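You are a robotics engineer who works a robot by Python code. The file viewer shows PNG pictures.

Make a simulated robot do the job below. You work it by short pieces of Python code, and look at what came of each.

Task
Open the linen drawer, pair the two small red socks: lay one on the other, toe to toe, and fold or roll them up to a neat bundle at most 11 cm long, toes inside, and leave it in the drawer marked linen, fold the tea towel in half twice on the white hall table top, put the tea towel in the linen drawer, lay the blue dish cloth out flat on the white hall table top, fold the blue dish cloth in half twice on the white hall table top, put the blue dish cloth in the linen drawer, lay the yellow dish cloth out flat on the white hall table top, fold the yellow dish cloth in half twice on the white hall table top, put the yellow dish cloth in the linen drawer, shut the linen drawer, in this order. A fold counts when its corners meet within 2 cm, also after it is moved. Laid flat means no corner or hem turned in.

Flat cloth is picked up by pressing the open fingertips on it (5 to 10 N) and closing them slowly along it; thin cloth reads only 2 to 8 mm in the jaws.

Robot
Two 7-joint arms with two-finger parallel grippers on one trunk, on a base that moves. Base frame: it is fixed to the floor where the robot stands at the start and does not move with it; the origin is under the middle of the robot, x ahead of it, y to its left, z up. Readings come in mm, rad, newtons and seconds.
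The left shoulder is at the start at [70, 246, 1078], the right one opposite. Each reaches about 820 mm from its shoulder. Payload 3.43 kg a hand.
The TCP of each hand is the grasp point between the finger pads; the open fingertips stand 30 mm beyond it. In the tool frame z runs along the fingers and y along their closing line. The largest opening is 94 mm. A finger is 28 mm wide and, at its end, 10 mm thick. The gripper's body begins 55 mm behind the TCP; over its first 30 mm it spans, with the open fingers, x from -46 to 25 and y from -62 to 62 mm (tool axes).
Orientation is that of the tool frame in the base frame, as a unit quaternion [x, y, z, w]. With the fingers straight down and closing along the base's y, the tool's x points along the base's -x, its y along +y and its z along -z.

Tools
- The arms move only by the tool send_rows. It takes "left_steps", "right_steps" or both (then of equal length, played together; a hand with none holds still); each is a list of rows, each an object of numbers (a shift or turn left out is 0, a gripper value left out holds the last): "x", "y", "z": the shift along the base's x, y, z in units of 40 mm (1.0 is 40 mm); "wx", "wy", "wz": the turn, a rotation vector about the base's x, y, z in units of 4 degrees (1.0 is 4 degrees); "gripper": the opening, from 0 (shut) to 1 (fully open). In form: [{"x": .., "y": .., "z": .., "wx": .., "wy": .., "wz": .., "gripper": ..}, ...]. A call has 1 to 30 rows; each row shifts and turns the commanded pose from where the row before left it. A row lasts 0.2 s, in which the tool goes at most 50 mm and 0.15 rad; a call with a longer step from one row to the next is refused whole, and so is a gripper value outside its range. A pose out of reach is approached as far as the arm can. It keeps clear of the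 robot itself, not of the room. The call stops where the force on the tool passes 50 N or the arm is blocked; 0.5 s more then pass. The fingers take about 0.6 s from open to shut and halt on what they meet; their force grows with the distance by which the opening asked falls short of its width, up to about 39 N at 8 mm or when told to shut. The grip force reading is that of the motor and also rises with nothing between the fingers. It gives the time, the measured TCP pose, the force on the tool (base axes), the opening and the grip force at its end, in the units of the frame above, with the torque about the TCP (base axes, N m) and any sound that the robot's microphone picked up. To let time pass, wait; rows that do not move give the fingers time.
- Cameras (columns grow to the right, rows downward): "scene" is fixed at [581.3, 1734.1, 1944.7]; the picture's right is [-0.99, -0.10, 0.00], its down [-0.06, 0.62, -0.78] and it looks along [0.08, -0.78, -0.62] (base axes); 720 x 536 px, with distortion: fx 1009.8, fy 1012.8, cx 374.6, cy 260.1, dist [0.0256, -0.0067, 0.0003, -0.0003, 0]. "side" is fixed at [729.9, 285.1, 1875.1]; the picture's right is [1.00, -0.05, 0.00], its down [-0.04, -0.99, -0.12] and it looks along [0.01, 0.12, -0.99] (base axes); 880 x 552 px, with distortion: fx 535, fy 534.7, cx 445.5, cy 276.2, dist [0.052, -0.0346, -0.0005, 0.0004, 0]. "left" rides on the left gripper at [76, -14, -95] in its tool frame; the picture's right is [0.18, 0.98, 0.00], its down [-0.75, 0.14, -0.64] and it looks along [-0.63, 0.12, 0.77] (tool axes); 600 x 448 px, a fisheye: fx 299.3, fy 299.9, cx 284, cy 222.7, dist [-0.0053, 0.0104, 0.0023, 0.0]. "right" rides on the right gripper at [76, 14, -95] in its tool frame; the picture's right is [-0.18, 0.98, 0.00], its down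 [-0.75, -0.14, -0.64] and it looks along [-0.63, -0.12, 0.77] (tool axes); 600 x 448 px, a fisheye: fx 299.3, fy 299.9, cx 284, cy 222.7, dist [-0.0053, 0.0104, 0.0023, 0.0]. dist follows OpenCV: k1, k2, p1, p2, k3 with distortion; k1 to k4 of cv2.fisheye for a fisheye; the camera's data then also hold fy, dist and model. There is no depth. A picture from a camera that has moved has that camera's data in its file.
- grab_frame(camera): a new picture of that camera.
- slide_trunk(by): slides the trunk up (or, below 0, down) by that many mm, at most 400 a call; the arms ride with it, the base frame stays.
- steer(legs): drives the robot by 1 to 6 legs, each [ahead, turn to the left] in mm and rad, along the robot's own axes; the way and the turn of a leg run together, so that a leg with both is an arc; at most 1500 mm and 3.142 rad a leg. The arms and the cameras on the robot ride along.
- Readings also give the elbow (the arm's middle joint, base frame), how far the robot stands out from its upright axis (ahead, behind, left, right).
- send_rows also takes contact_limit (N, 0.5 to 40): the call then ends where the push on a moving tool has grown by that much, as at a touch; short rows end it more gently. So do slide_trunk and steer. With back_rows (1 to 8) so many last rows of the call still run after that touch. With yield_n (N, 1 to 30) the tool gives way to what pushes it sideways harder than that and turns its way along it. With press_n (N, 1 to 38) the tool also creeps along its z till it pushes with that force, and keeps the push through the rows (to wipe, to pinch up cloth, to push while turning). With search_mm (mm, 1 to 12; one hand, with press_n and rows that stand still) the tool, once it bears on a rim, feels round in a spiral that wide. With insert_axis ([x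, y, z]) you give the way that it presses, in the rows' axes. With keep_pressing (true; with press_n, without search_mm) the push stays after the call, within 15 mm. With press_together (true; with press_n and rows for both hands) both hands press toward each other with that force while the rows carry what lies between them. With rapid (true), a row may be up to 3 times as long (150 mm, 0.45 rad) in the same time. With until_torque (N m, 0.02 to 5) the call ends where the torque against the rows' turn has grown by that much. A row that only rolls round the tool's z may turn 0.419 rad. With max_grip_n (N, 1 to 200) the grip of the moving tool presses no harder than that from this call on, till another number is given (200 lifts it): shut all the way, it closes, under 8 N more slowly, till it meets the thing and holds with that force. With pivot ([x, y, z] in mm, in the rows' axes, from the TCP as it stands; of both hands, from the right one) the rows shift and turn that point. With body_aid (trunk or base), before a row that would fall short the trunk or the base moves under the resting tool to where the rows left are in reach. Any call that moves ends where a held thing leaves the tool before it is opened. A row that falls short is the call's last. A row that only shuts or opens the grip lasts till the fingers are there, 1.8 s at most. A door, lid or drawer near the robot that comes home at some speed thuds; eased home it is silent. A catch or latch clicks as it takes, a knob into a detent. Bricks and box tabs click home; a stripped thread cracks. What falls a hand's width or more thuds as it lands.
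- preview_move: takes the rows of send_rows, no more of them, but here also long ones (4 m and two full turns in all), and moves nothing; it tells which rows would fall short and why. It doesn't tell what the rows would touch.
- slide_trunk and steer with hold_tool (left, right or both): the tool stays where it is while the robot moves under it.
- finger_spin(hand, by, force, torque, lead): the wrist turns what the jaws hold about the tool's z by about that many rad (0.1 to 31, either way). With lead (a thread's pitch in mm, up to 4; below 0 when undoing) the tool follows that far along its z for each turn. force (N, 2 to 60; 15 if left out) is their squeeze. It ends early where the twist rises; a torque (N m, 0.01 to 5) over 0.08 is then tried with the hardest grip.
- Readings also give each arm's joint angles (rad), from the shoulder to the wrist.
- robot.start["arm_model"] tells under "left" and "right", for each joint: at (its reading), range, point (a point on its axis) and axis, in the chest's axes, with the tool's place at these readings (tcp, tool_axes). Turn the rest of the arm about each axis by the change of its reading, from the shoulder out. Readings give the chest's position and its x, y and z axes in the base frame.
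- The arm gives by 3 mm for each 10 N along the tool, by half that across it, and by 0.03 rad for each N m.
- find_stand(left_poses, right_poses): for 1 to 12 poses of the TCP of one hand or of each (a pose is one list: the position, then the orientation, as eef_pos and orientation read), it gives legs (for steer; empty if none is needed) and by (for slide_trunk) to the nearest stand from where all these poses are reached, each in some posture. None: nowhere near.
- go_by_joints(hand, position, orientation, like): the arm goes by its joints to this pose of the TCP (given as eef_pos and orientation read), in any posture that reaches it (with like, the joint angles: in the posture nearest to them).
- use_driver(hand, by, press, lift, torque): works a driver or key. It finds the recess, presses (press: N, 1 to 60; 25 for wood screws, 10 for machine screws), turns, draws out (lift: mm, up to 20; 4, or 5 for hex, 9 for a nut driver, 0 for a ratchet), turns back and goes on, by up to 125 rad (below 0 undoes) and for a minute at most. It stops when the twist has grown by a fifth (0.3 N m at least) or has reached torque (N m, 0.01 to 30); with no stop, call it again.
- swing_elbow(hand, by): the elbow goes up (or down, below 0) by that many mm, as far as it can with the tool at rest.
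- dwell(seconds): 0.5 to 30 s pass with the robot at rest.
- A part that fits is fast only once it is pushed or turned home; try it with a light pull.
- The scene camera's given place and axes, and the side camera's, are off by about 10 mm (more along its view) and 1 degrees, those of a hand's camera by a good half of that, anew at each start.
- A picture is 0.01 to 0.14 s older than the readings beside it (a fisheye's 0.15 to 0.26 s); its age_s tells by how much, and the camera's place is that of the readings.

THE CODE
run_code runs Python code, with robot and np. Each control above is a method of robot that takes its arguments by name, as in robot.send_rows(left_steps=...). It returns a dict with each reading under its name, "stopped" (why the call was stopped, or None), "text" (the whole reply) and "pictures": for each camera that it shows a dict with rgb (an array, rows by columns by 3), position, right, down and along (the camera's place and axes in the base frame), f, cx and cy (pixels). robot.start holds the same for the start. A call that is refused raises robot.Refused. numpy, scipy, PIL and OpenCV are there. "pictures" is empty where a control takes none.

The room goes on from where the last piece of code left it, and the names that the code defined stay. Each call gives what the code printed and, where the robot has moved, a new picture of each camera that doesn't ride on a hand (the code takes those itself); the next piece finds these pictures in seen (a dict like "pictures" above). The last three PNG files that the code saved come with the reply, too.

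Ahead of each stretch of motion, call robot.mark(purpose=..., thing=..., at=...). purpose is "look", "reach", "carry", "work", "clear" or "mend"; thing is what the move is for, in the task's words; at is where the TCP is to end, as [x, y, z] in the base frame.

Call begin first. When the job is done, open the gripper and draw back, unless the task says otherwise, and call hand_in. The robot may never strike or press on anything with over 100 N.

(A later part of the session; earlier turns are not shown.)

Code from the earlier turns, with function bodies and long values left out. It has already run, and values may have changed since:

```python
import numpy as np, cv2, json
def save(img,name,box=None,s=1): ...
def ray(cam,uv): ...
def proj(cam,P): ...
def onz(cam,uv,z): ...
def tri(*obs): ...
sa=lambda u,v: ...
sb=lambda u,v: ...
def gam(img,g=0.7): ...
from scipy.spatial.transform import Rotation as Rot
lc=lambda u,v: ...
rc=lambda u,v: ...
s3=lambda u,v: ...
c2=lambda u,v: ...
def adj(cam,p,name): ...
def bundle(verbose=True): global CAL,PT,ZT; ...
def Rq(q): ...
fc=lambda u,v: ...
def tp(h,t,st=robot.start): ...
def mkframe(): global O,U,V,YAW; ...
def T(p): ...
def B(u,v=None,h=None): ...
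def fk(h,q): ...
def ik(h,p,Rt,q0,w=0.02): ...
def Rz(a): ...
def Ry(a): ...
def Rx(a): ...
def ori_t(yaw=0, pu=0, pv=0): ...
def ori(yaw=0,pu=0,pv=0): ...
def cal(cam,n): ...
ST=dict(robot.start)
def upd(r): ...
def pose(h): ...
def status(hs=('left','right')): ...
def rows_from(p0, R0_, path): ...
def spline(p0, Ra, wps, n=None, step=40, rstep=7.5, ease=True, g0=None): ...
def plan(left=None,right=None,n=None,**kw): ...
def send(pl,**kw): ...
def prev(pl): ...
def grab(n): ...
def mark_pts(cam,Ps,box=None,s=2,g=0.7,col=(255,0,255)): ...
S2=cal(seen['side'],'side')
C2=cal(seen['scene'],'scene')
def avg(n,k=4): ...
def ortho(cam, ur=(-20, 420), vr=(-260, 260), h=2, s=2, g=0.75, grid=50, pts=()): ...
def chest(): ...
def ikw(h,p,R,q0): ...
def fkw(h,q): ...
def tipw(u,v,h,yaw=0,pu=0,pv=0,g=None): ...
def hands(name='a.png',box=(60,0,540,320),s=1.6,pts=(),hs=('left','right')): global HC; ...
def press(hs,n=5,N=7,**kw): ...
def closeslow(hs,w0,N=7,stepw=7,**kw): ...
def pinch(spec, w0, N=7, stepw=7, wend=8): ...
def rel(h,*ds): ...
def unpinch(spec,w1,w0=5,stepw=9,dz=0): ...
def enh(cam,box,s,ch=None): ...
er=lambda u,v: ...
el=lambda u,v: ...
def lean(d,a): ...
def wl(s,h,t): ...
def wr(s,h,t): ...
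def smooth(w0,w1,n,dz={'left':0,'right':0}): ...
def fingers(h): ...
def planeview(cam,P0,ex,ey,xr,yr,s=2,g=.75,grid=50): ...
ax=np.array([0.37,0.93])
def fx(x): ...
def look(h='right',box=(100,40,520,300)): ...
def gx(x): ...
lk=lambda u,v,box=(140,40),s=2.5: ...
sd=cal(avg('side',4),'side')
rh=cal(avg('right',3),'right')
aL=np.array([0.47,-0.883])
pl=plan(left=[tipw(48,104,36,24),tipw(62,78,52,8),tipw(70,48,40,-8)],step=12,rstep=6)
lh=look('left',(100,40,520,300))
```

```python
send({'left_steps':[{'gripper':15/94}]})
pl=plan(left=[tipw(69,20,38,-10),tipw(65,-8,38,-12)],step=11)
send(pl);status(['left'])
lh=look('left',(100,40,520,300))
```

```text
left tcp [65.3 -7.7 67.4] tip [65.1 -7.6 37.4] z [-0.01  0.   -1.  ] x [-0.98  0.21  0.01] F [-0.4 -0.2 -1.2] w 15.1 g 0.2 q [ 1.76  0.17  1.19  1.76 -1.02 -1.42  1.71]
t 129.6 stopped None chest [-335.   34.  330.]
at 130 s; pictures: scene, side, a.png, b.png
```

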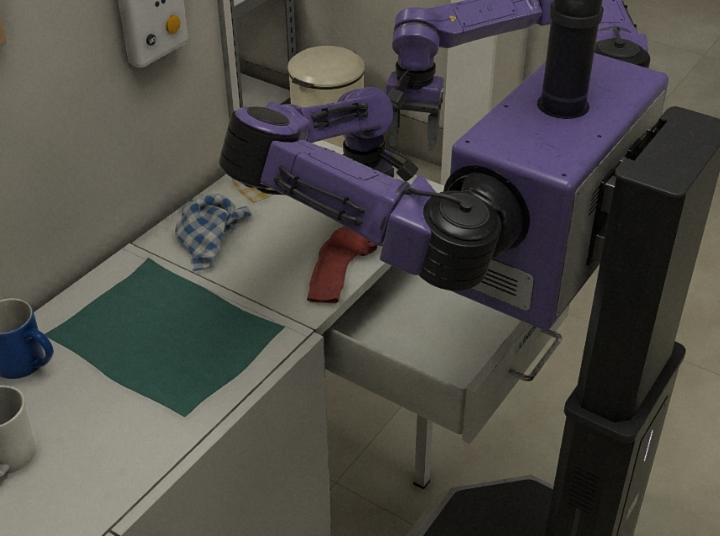

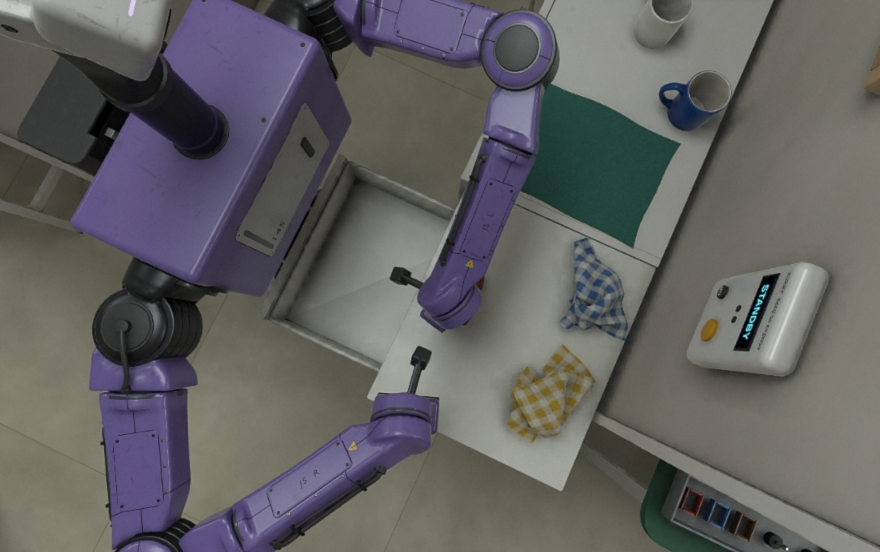

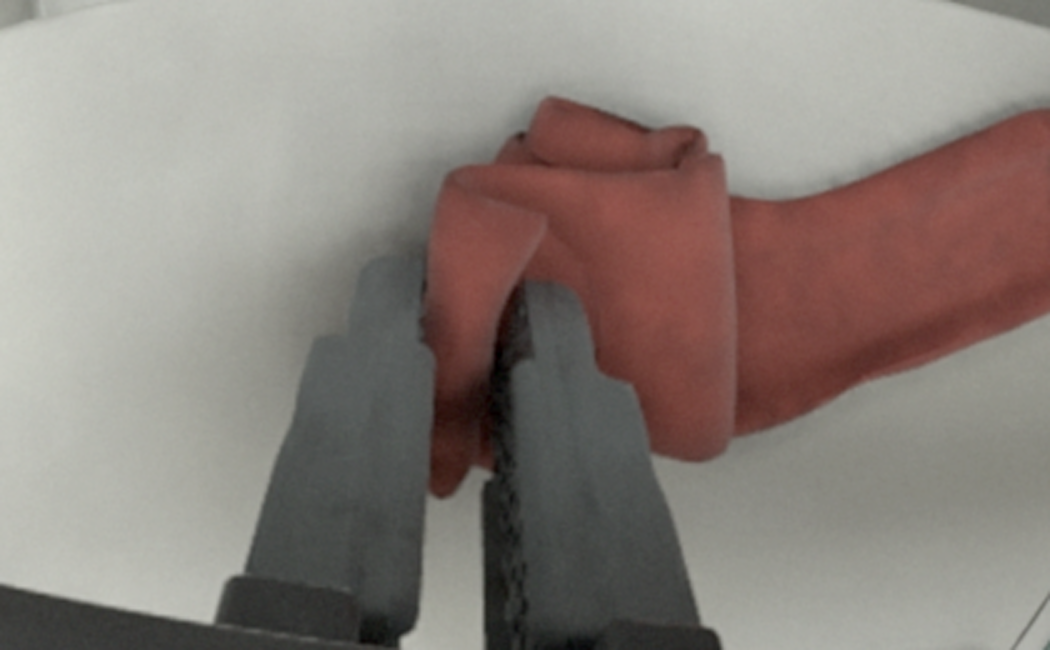

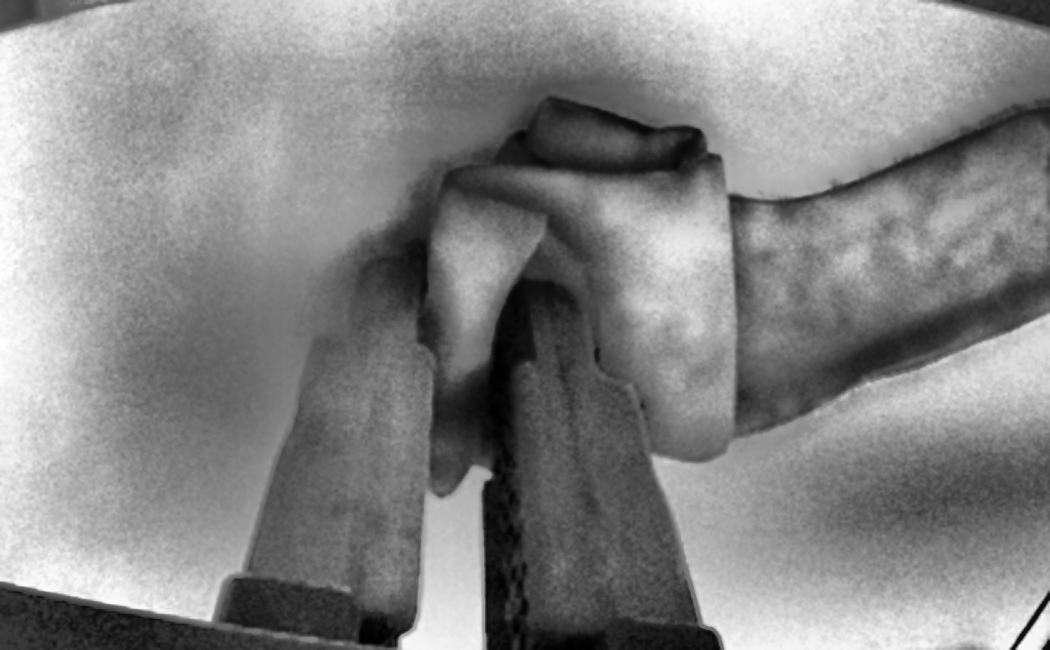

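```python
robot.mark(purpose='reach',thing='cuff of the lower red sock',at=B(32,158,36).tolist())
unpinch({'left':np.array([-0.2,-0.98])},45,w0=15,stepw=15)
pl=plan(left=[tipw(62,-20,72,-14),tipw(48,90,80,-42,g=72),tipw(33,160,50,-62,**lean(aL,14))],step=35,rstep=8)
prev(pl);send(pl);status(['left'])
sd=cal(avg('side',4),'side')
save(ortho(sd,(-10,130),(-70,200),h=14,s=4,grid=20),'c.png')
lh=cal(avg('left',3),'left');save(mark_pts(lh,[],(60,0,540,330),2.2),'a.png')
save(ortho(lh,(-10,130),(-20,200),h=5,s=4,grid=20),'b.png')
```

```text
9 rows: every row is in reach
left tcp [ 29.5 166.7  78.3] tip [ 33.  160.3  49.2] z [ 0.12 -0.21 -0.97] x [-0.46  0.86 -0.24] F [-0.3 -0.6 -0.9] w 72.4 g 0.1 q [ 1.64  1.05  1.26  2.38 -1.42 -1.34  0.65]
t 133.0 stopped None chest [-335.   35.  330.]
at 133 s; pictures: scene, side, c.png, a.png, b.png
```

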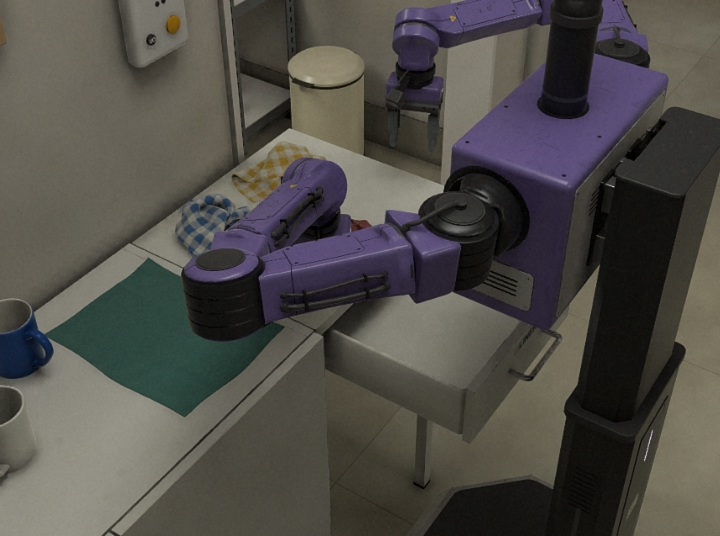

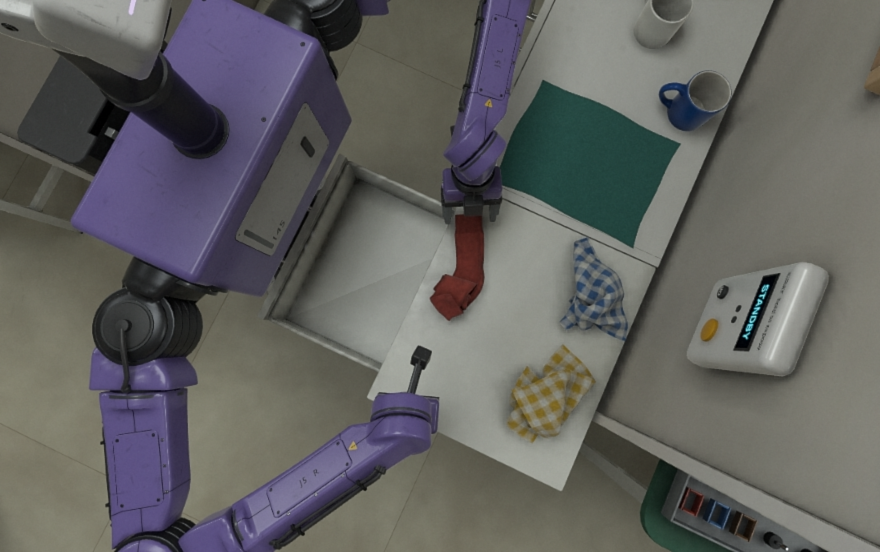

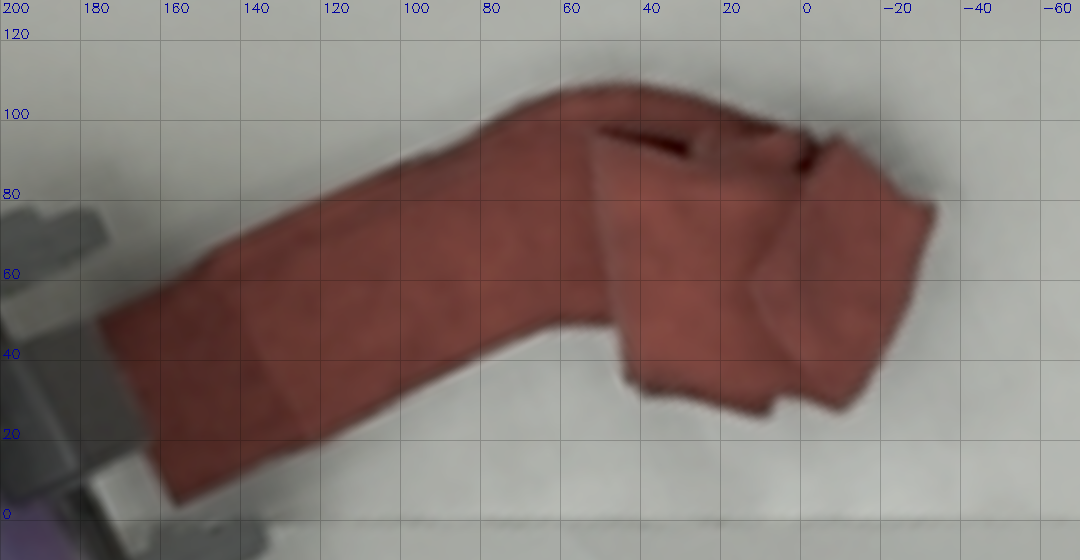

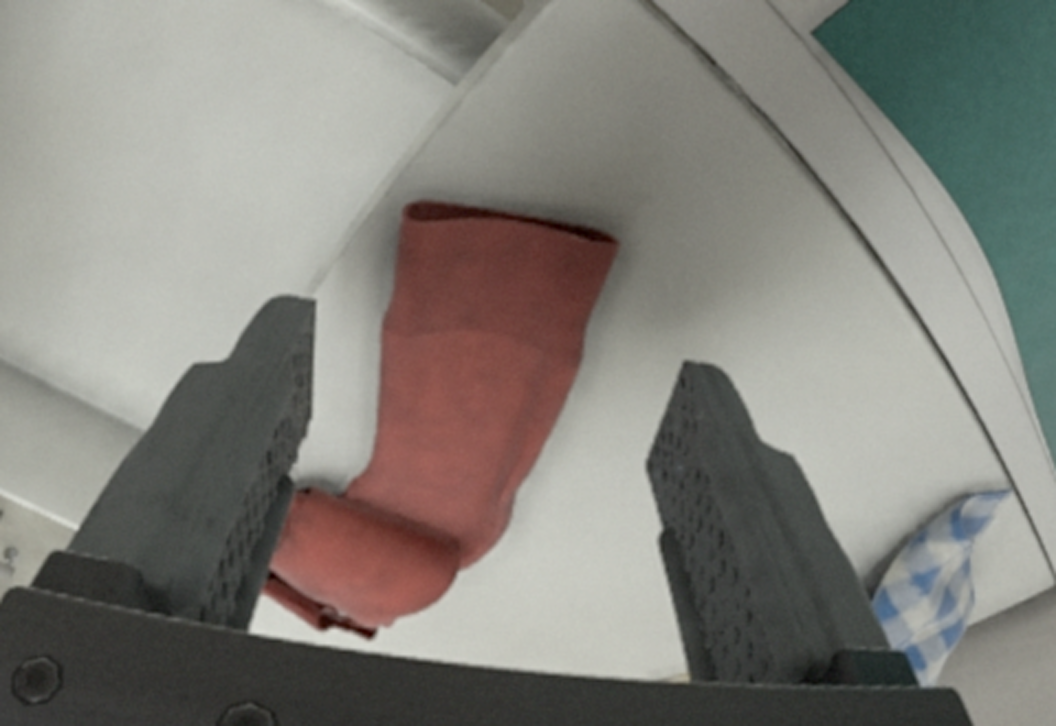

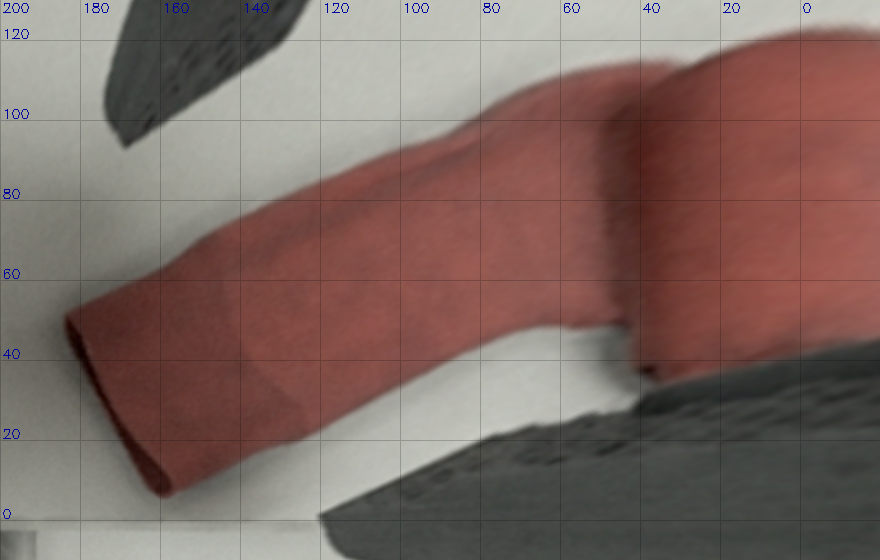

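```python
pl=plan(left=[tipw(33,160,6.5,-62,**lean(aL,14))],step=18)
pl['left_steps']+=[{'gripper':w/94} for w in (52,34,18,0,0)]
send(pl);status(['left'])
assert 2<ST['left_grip_width']<12
aF=np.array([-0.2,-0.98])
robot.mark(purpose='work',thing='red socks, cuff fold',at=tipw(62,-6,52,-98,**lean(aF,-20))[0].tolist())
pl=plan(left=[tipw(38,148,45,-64,**lean(aL,10)),tipw(55,95,98,-75,**lean(aL,0)),tipw(63,35,88,-92,**lean(aF,-14)),tipw(62,-6,54,-98,**lean(aF,-20))],step=20,rstep=6)
prev(pl);send(pl);status(['left'])
lh=cal(avg('left',3),'left');save(mark_pts(lh,[],(60,0,540,330),2.2),'a.png')
```

```text
left tcp [ 29.5 166.5  35.6] tip [ 32.9 160.1   6.5] z [ 0.11 -0.21 -0.97] x [-0.46  0.86 -0.24] F [-0.4 -0.5 -0.3] w 5.0 g 38.8 q [ 1.54  1.02  1.22  2.33 -1.57 -1.26  0.65]
t 140.9 stopped None chest [-335.   34.  330.]
15 rows: left hand would fall short: row 14, 15 (row 14: the arm would meet the other arm; short by 12.0 mm and 0.035 rad; the last pose is in reach with the trunk moved by -50.0 mm; with body_aid the robot looks for a place from which the rows are in reach)
left tcp [61.1 -1.8 97.8] tip [62.9  7.3 69.3] z [ 0.06  0.31 -0.95] x [0.09 0.95 0.31] F [-0.1  0.8 -0.8] w 5.0 g 38.6 q [ 1.78  0.02  1.25  1.66 -0.84 -1.89  0.52]
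t 144.1 stopped None chest [-335.   34.  330.]
at 144 s; pictures: scene, side, a.png
```

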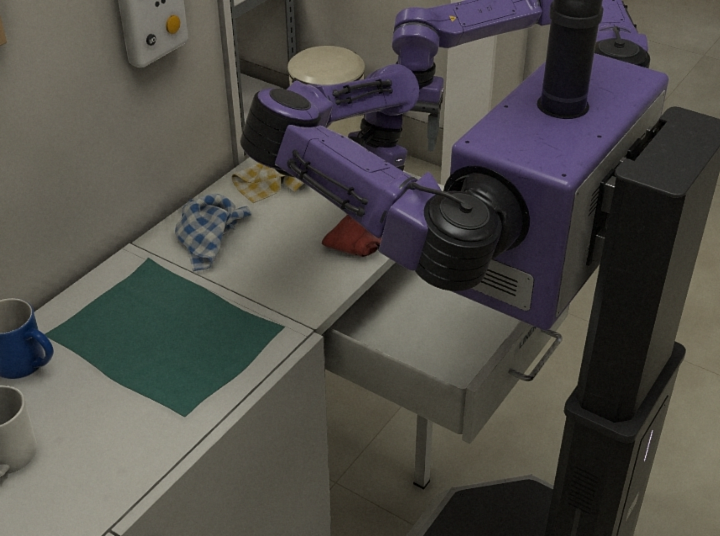

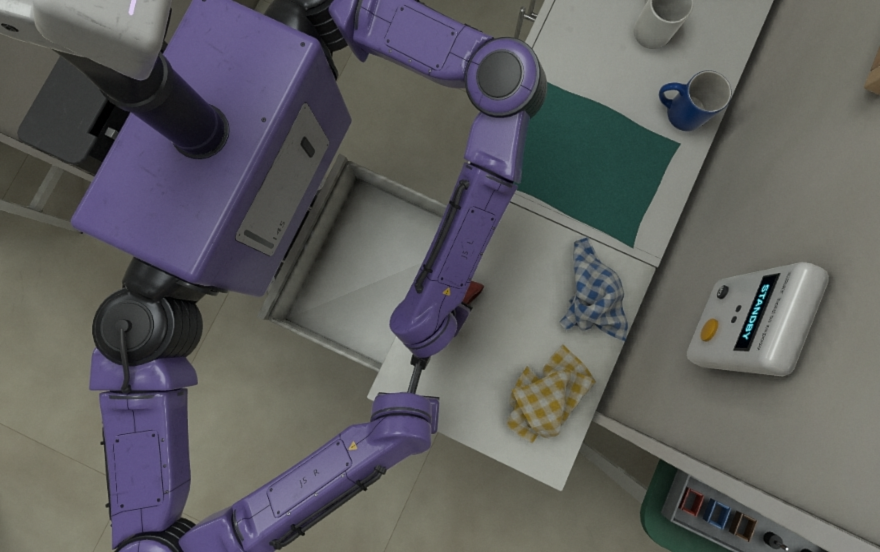

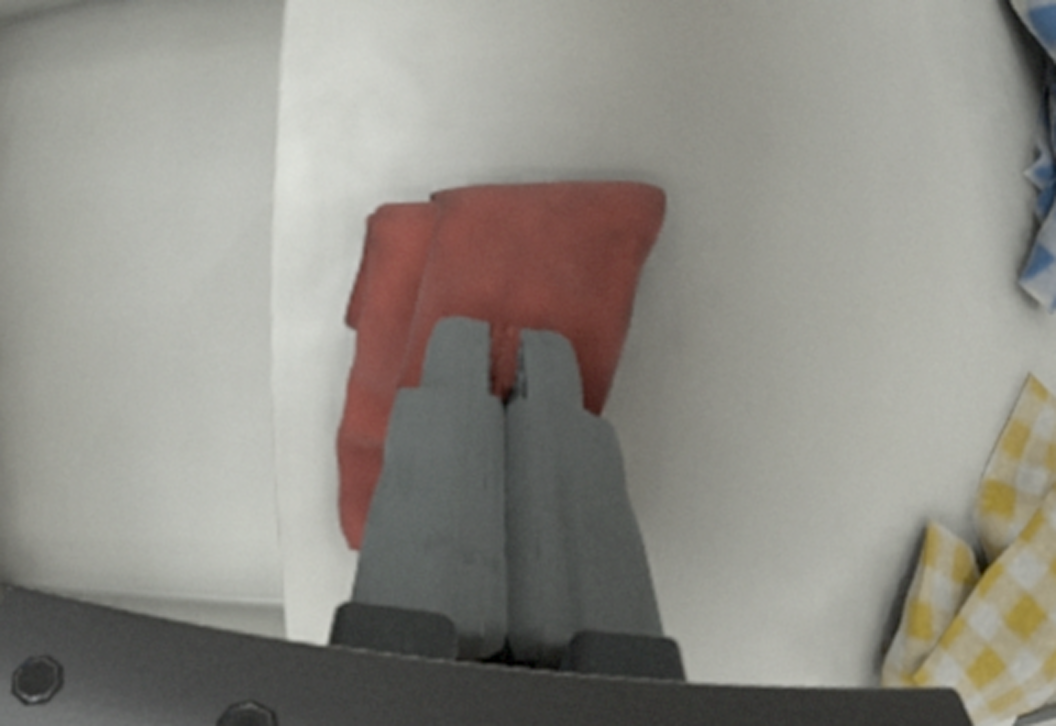

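```python
def ok(pl):
    n=len(next(iter(pl.values())))
    if n>30: # thin the rows for the preview
        q={}
        for k,rows in pl.items():
            out=[]
            for i in range(0,n,2):
                ch=rows[i:i+2];R=np.eye(3)
                for r in ch: R=Rot.from_rotvec(np.radians([4*r.get(a,0) for a in('wx','wy','wz')])).as_matrix()@R
                w=np.degrees(Rot.from_matrix(R).as_rotvec())/4
                out.append(dict({a:sum(r.get(a,0) for r in ch) for a in 'xyz'},wx=w[0],wy=w[1],wz=w[2]))
            q[k]=out
    else: q=pl
    t=robot.preview_move(**q)['text']
    if 'every row' not in t: print(n,'rows:',t[:600]);return False
    return True
def go(left=None,right=None,extra={},**kw):
    pl=plan(left=left,right=right,**kw)
    assert ok(pl),'falls short'
    return send(pl,**extra)
go(left=[tipw(60,4,66,-98,**lean(aF,-17)),tipw(58,-8,54,-98,**lean(aF,-18))],right=[tipw(80,-250,95,-55),tipw(80,-285,95,-45)],n=5)
send({'left_steps':[{'gripper':15/94}]})
go(left=[tipw(54,-34,52,-98,**lean(aF,-12))],step=10)
robot.mark(purpose='clear',thing='red socks',at=B(55,20,130).tolist())
go(left=[tipw(52,-42,75,-92,**lean(aF,-6),g=94),tipw(60,15,100,-60)],step=28)
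status()
sd=cal(avg('side',4),'side');sc=cal(avg('scene',4),'scene')
lh=cal(avg('left',3),'left');save(mark_pts(lh,[],(60,0,540,330),2.2),'a.png')
save(mark_pts(sc,[],(290,180,420,290),7),'b.png')
```

```text
left tcp [ 60.1  14.9 130. ] tip [ 60.   14.8 100. ] z [-0. -0. -1.] x [-0.5   0.87 -0.  ] F [-0.1 -0.6 -0.4] w 94.0 g 0.1 q [ 1.82  0.3   1.31  1.87 -0.92 -1.58  0.94]
right tcp [  79.5 -284.8  124.8] tip [  79.8 -284.8   94.8] z [ 0.01  0.   -1.  ] x [-0.71  0.71 -0.01] F [-0.1  0.4 -0.7] w 60.1 g 0.0 q [ 1.65  1.4   1.44  2.15  0.97  1.83 -2.17]
t 150.6 stopped None chest [-335.   34.  331.]
at 151 s; pictures: scene, side, a.png, b.png
```

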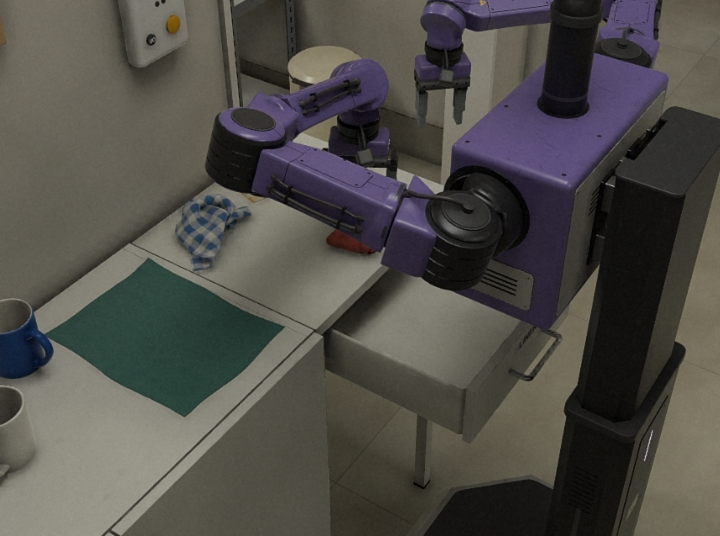

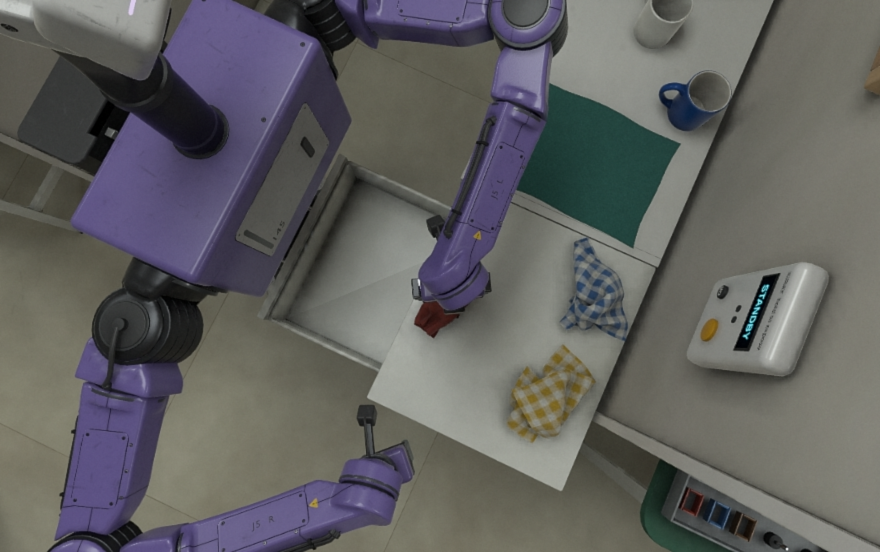

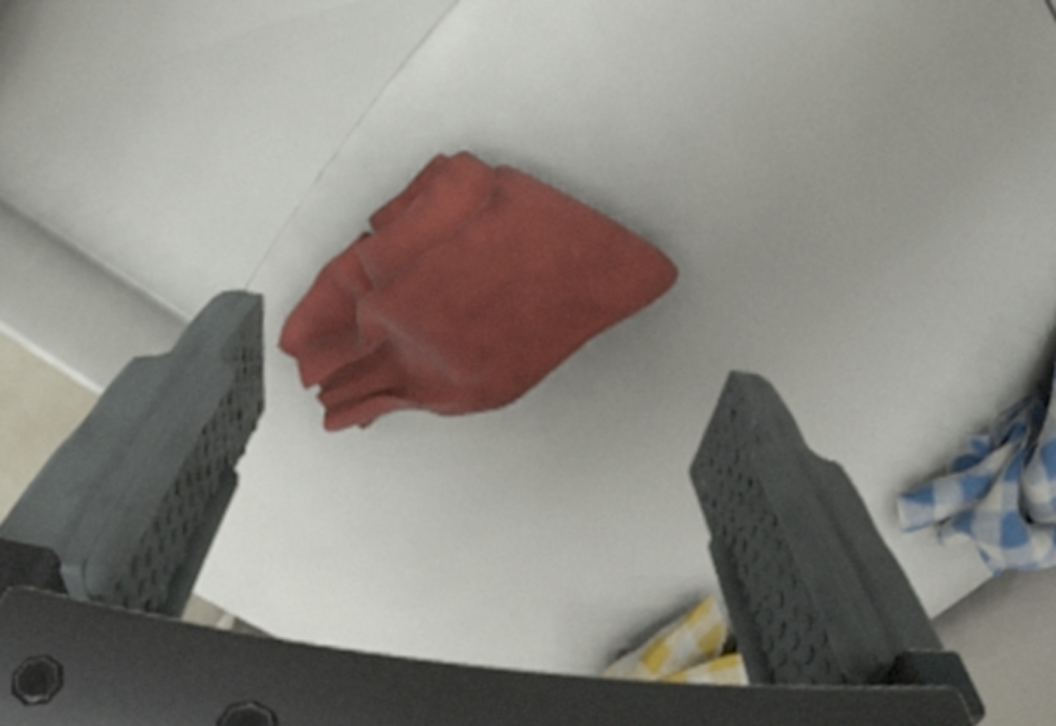

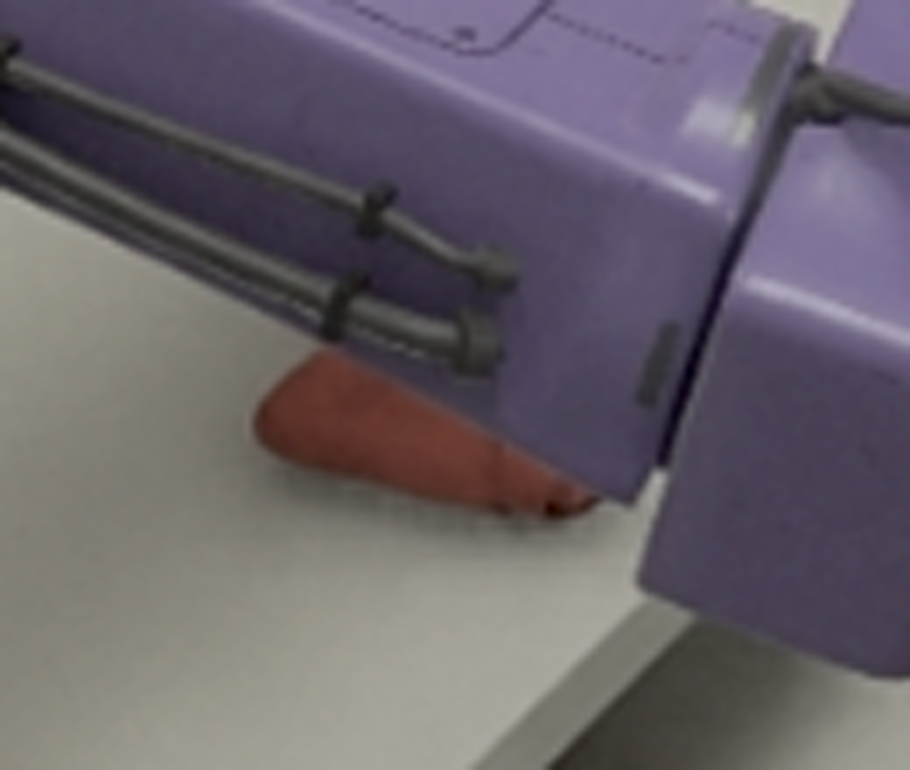

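```python
rh=cal(avg('right',3),'right')
save(np.hstack([ortho(sd,(-10,130),(-100,80),h=20,s=4,grid=20),ortho(lh,(-10,130),(-100,80),h=20,s=4,grid=20)]),'a.png')
save(mark_pts(rh,[],(200,0,600,250),2.5),'b.png')
```

```text
at 151 s; pictures: a.png, b.png
```

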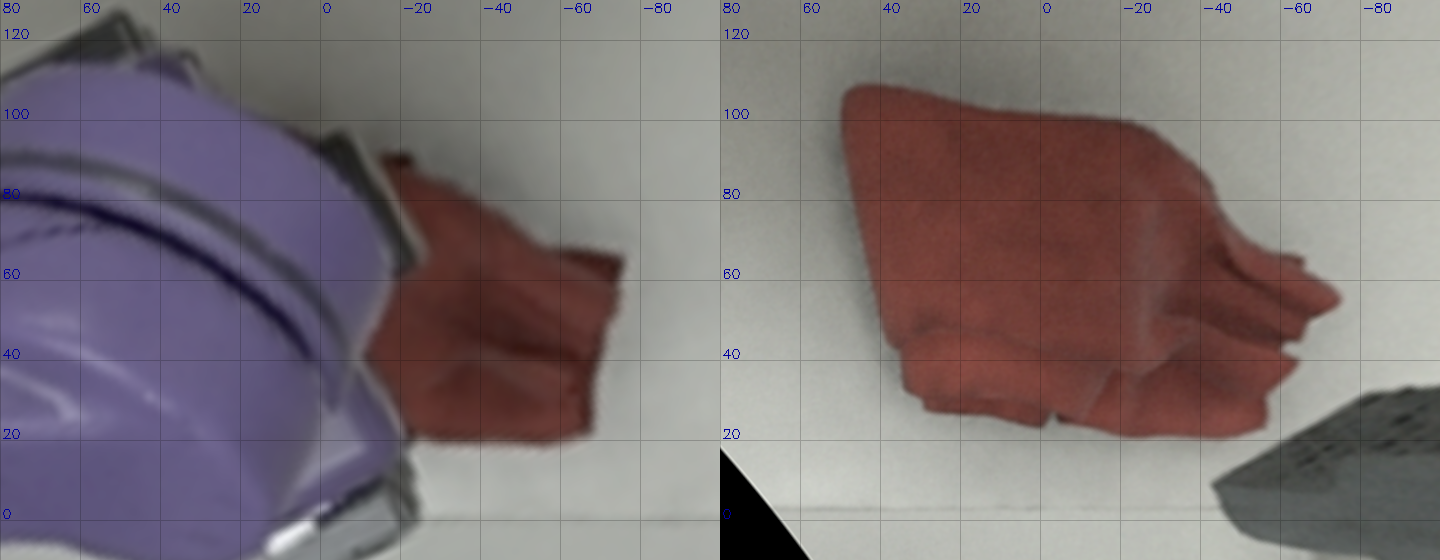

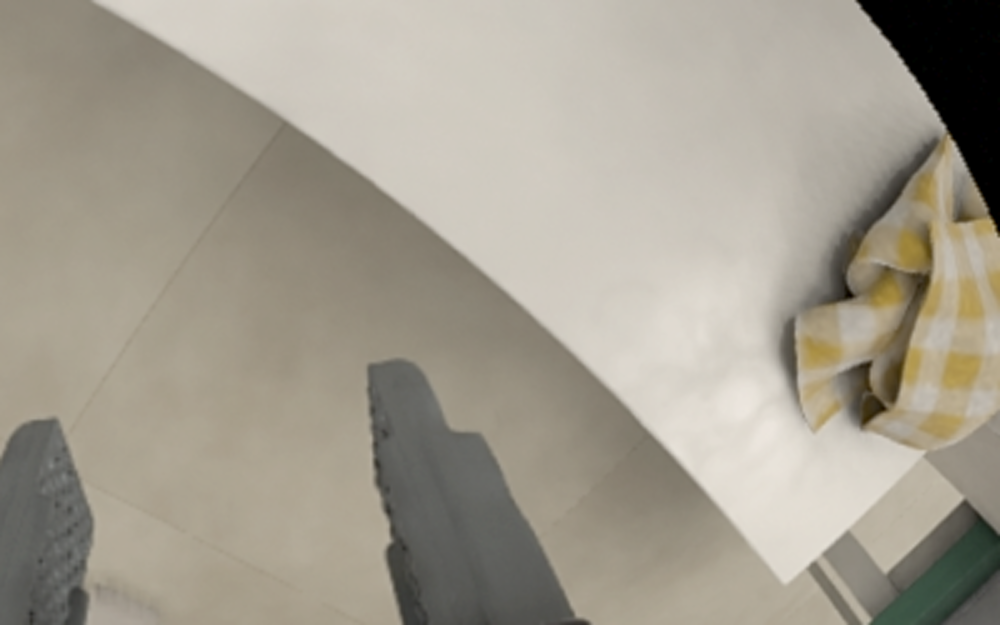

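```python
d4=lambda u,v:(240+(u+.5)/4-.5,130+(v+.5)/4-.5)
e4=lambda u,v:(300+(u+.5)/4-.5,190+(v+.5)/4-.5)
print('wall top',[T(onz(S2,d4(*a),ZT-40)).round().tolist() for a in ((441,137),(130,752))])
for h in (-110,-120,-130,-140):
    print(h,[T(onz(S2,d4(*a),ZT+h)).round().tolist() for a in ((468,192),(193,755))],T(onz(C2,e4(700,335),ZT+h)).round())
print('side wall top',T(onz(C2,e4(800,228),ZT-40)),T(onz(C2,e4(400,690),ZT-40)))
def chain(h,wps,start=None):
    p,R=start or pose(h)
    return robot.preview_move(**{h+'_steps':rows_from(p,R,[(w[0],w[1],None) for w in wps])})['text'][:400]
for tilt in (15,25):
    print(chain('left',[tipw(63,10,8,-4),tipw(55,15,75,-4),tipw(-70,80,70,0,pu=-5),tipw(-130,110,-20,0,pu=-tilt),tipw(-185,110,-85,0,pu=-tilt),tipw(-190,75,-120,0,pu=-tilt)]))
```

```text
wall top [[-241.0, 173.0, -40.0], [-242.0, -175.0, -40.0]]
-110 [[-236.0, 167.0, -110.0], [-233.0, -170.0, -110.0]] [ -86. -156. -110.]
-120 [[-239.0, 169.0, -120.0], [-236.0, -171.0, -120.0]] [ -81. -167. -120.]
-130 [[-241.0, 171.0, -130.0], [-239.0, -172.0, -130.0]] [ -75. -178. -130.]
-140 [[-244.0, 173.0, -140.0], [-241.0, -173.0, -140.0]] [ -70. -189. -140.]
side wall top [-123.52 -171.82  -40.  ] [-130.49  179.51  -40.  ]
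every row is in reach
every row is in reach
at 151 s; pictures: scene, side
```

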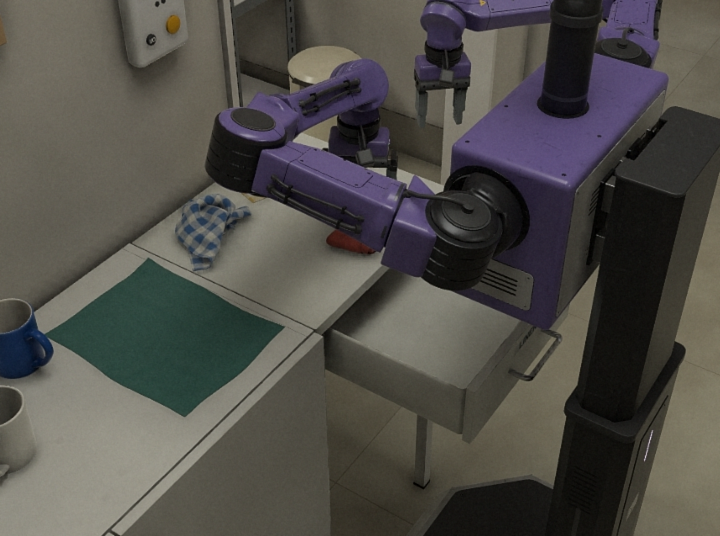

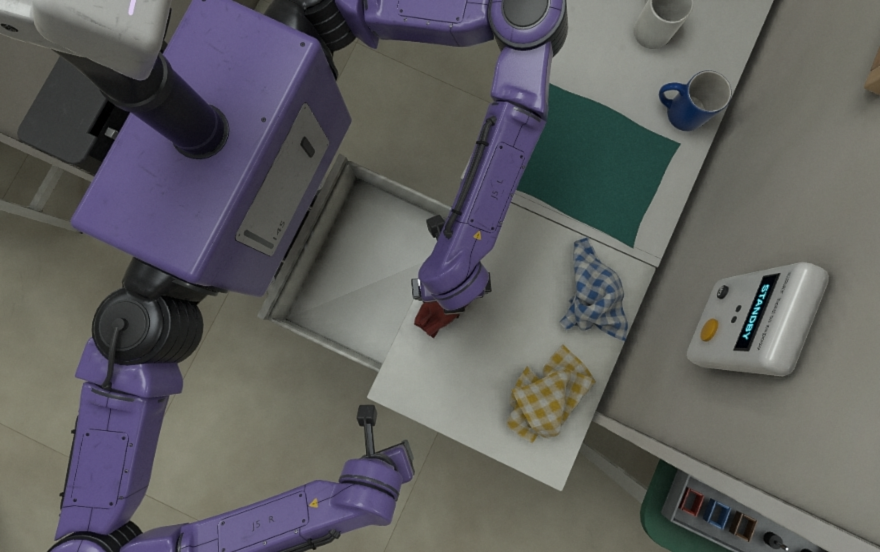

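```python
robot.mark(purpose='reach',thing='sock bundle',at=B(64,6,39).tolist())
go(left=[tipw(63,7,62,-12),tipw(64,6,9,0)],step=24,rstep=8)
status(['left'])
send({'left_steps':[{'gripper':0.0}]},max_grip_n=3);status(['left'])
robot.mark(purpose='carry',thing='sock bundle',at=B(-175,80,-92).tolist())
go(left=[tipw(55,12,62,0)],step=20);status(['left'])
lh=look('left',(100,40,520,300))
```

```text
left tcp [64.3  5.8 39.5] tip [64.3  5.9  9.5] z [-0.  0. -1.] x [-1. -0.  0.] F [-0.2 -0.2 -0.8] w 94.0 g 0.0 q [ 1.8   0.16  1.07  1.78 -1.06 -1.27  1.87]
t 153.1 stopped None chest [-335.   34.  330.]
left tcp [63.7  6.4 39.3] tip [63.7  6.4  9.3] z [ 0.  0. -1.] x [-1. -0.  0.] F [-0.3 -0.5  0.7] w 25.2 g 2.4 q [ 1.81  0.16  1.06  1.78 -1.06 -1.26  1.87]
t 158.4 stopped None chest [-335.   34.  330.]
left tcp [55.1 11.9 91.9] tip [55.2 11.8 61.9] z [ 0. -0. -1.] x [-1. -0. -0.] F [-0.2  0.4 -0.7] w 25.2 g 1.3 q [ 1.92  0.22  1.13  1.87 -0.95 -1.34  1.9 ]
t 159.7 stopped None chest [-335.   34.  330.]
at 160 s; pictures: scene, side, a.png, b.png
```

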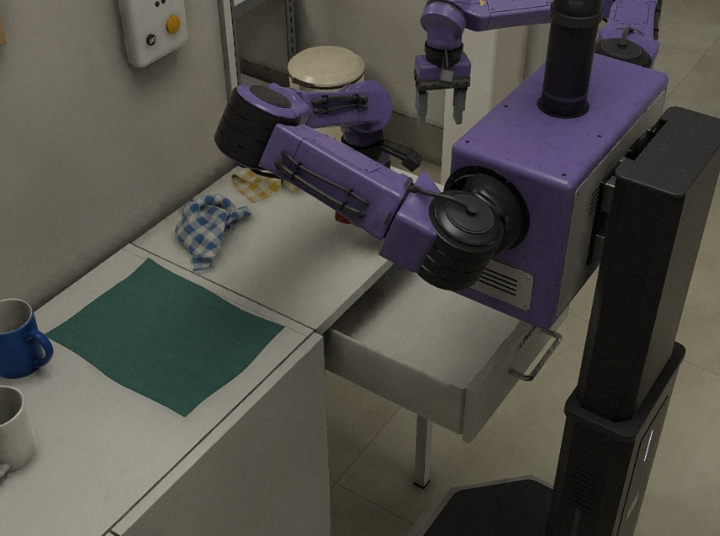

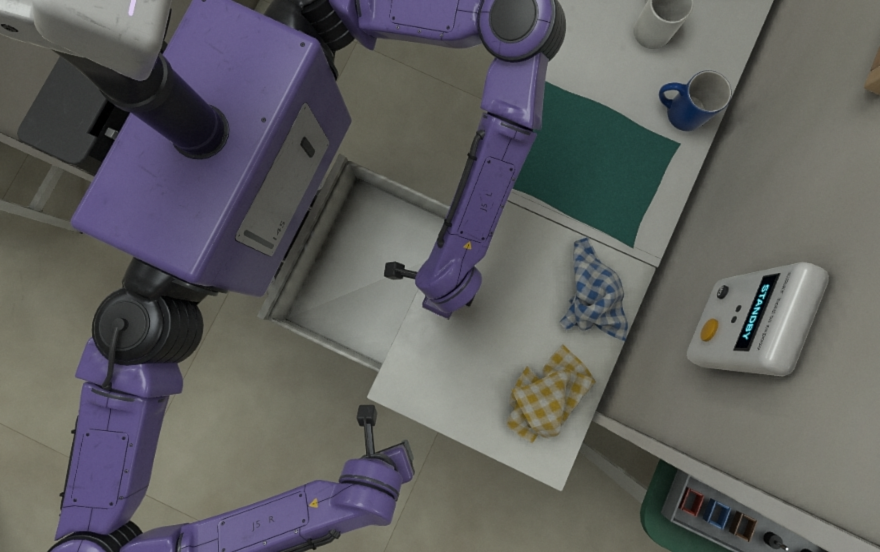

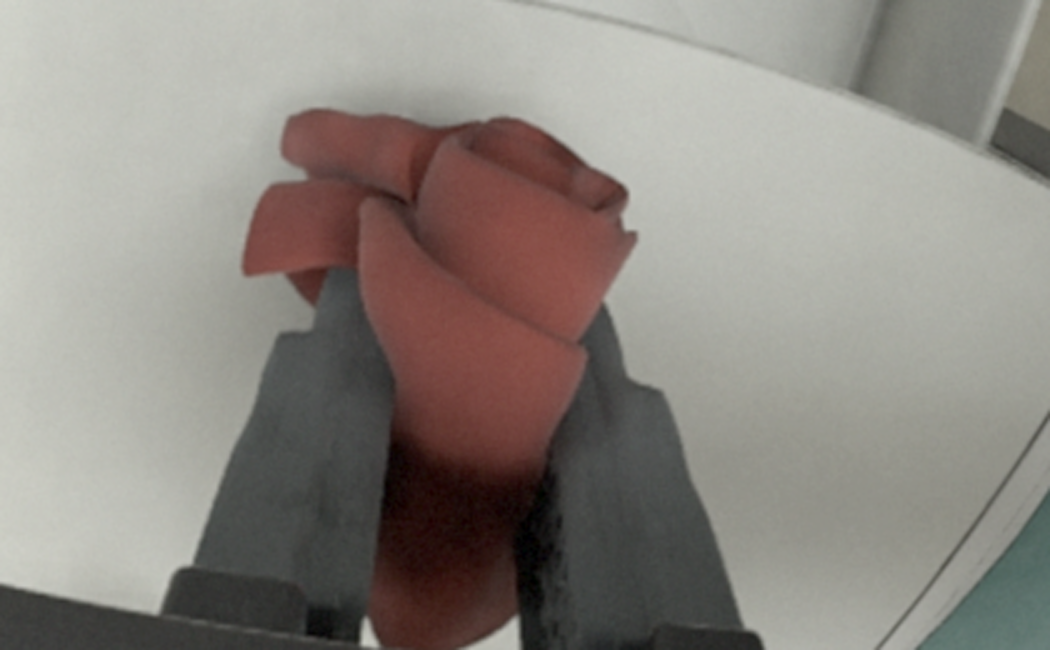

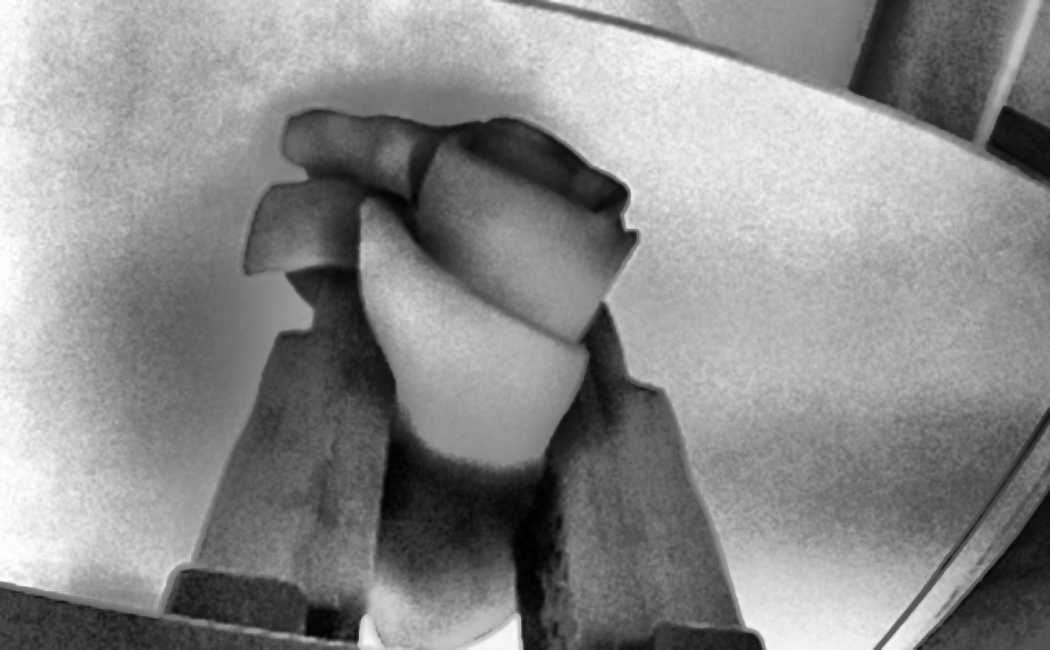

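```python
go(left=[tipw(-40,70,62,0,pu=-4),tipw(-120,120,-10,0,pu=-10,pv=8),tipw(-172,135,-75,0,pu=-10,pv=14),tipw(-178,122,-100,0,pu=-10,pv=18)],step=36)
status(['left'])
go(left=[tipw(-178,108,-114,0,pu=-10,pv=18)],step=6,extra=dict(contact_limit=4))
status(['left'])
lh=look('left',(100,40,520,300))
```

```text
left tcp [-173.2  113.1  -71.8] tip [-178.4  122.4  -99.9] z [-0.17  0.31 -0.93] x [-0.98 -0.02  0.18] F [ 1.6 -0.4 -0.2] w 22.0 g 2.0 q [ 1.63 -0.05  0.76  2.18 -1.32 -1.2   2.47]
t 162.8 stopped None chest [-335.   35.  330.]
left tcp [-172.5   98.3  -85.8] tip [-177.4  107.5 -114. ] z [-0.16  0.31 -0.94] x [-0.99 -0.02  0.16] F [ 0.4  0.  -0.1] w 22.0 g 2.3 q [ 1.6  -0.1   0.76  2.12 -1.32 -1.2   2.47]
t 164.5 stopped None chest [-335.   34.  330.]
at 164 s; pictures: scene, side, a.png, b.png
```

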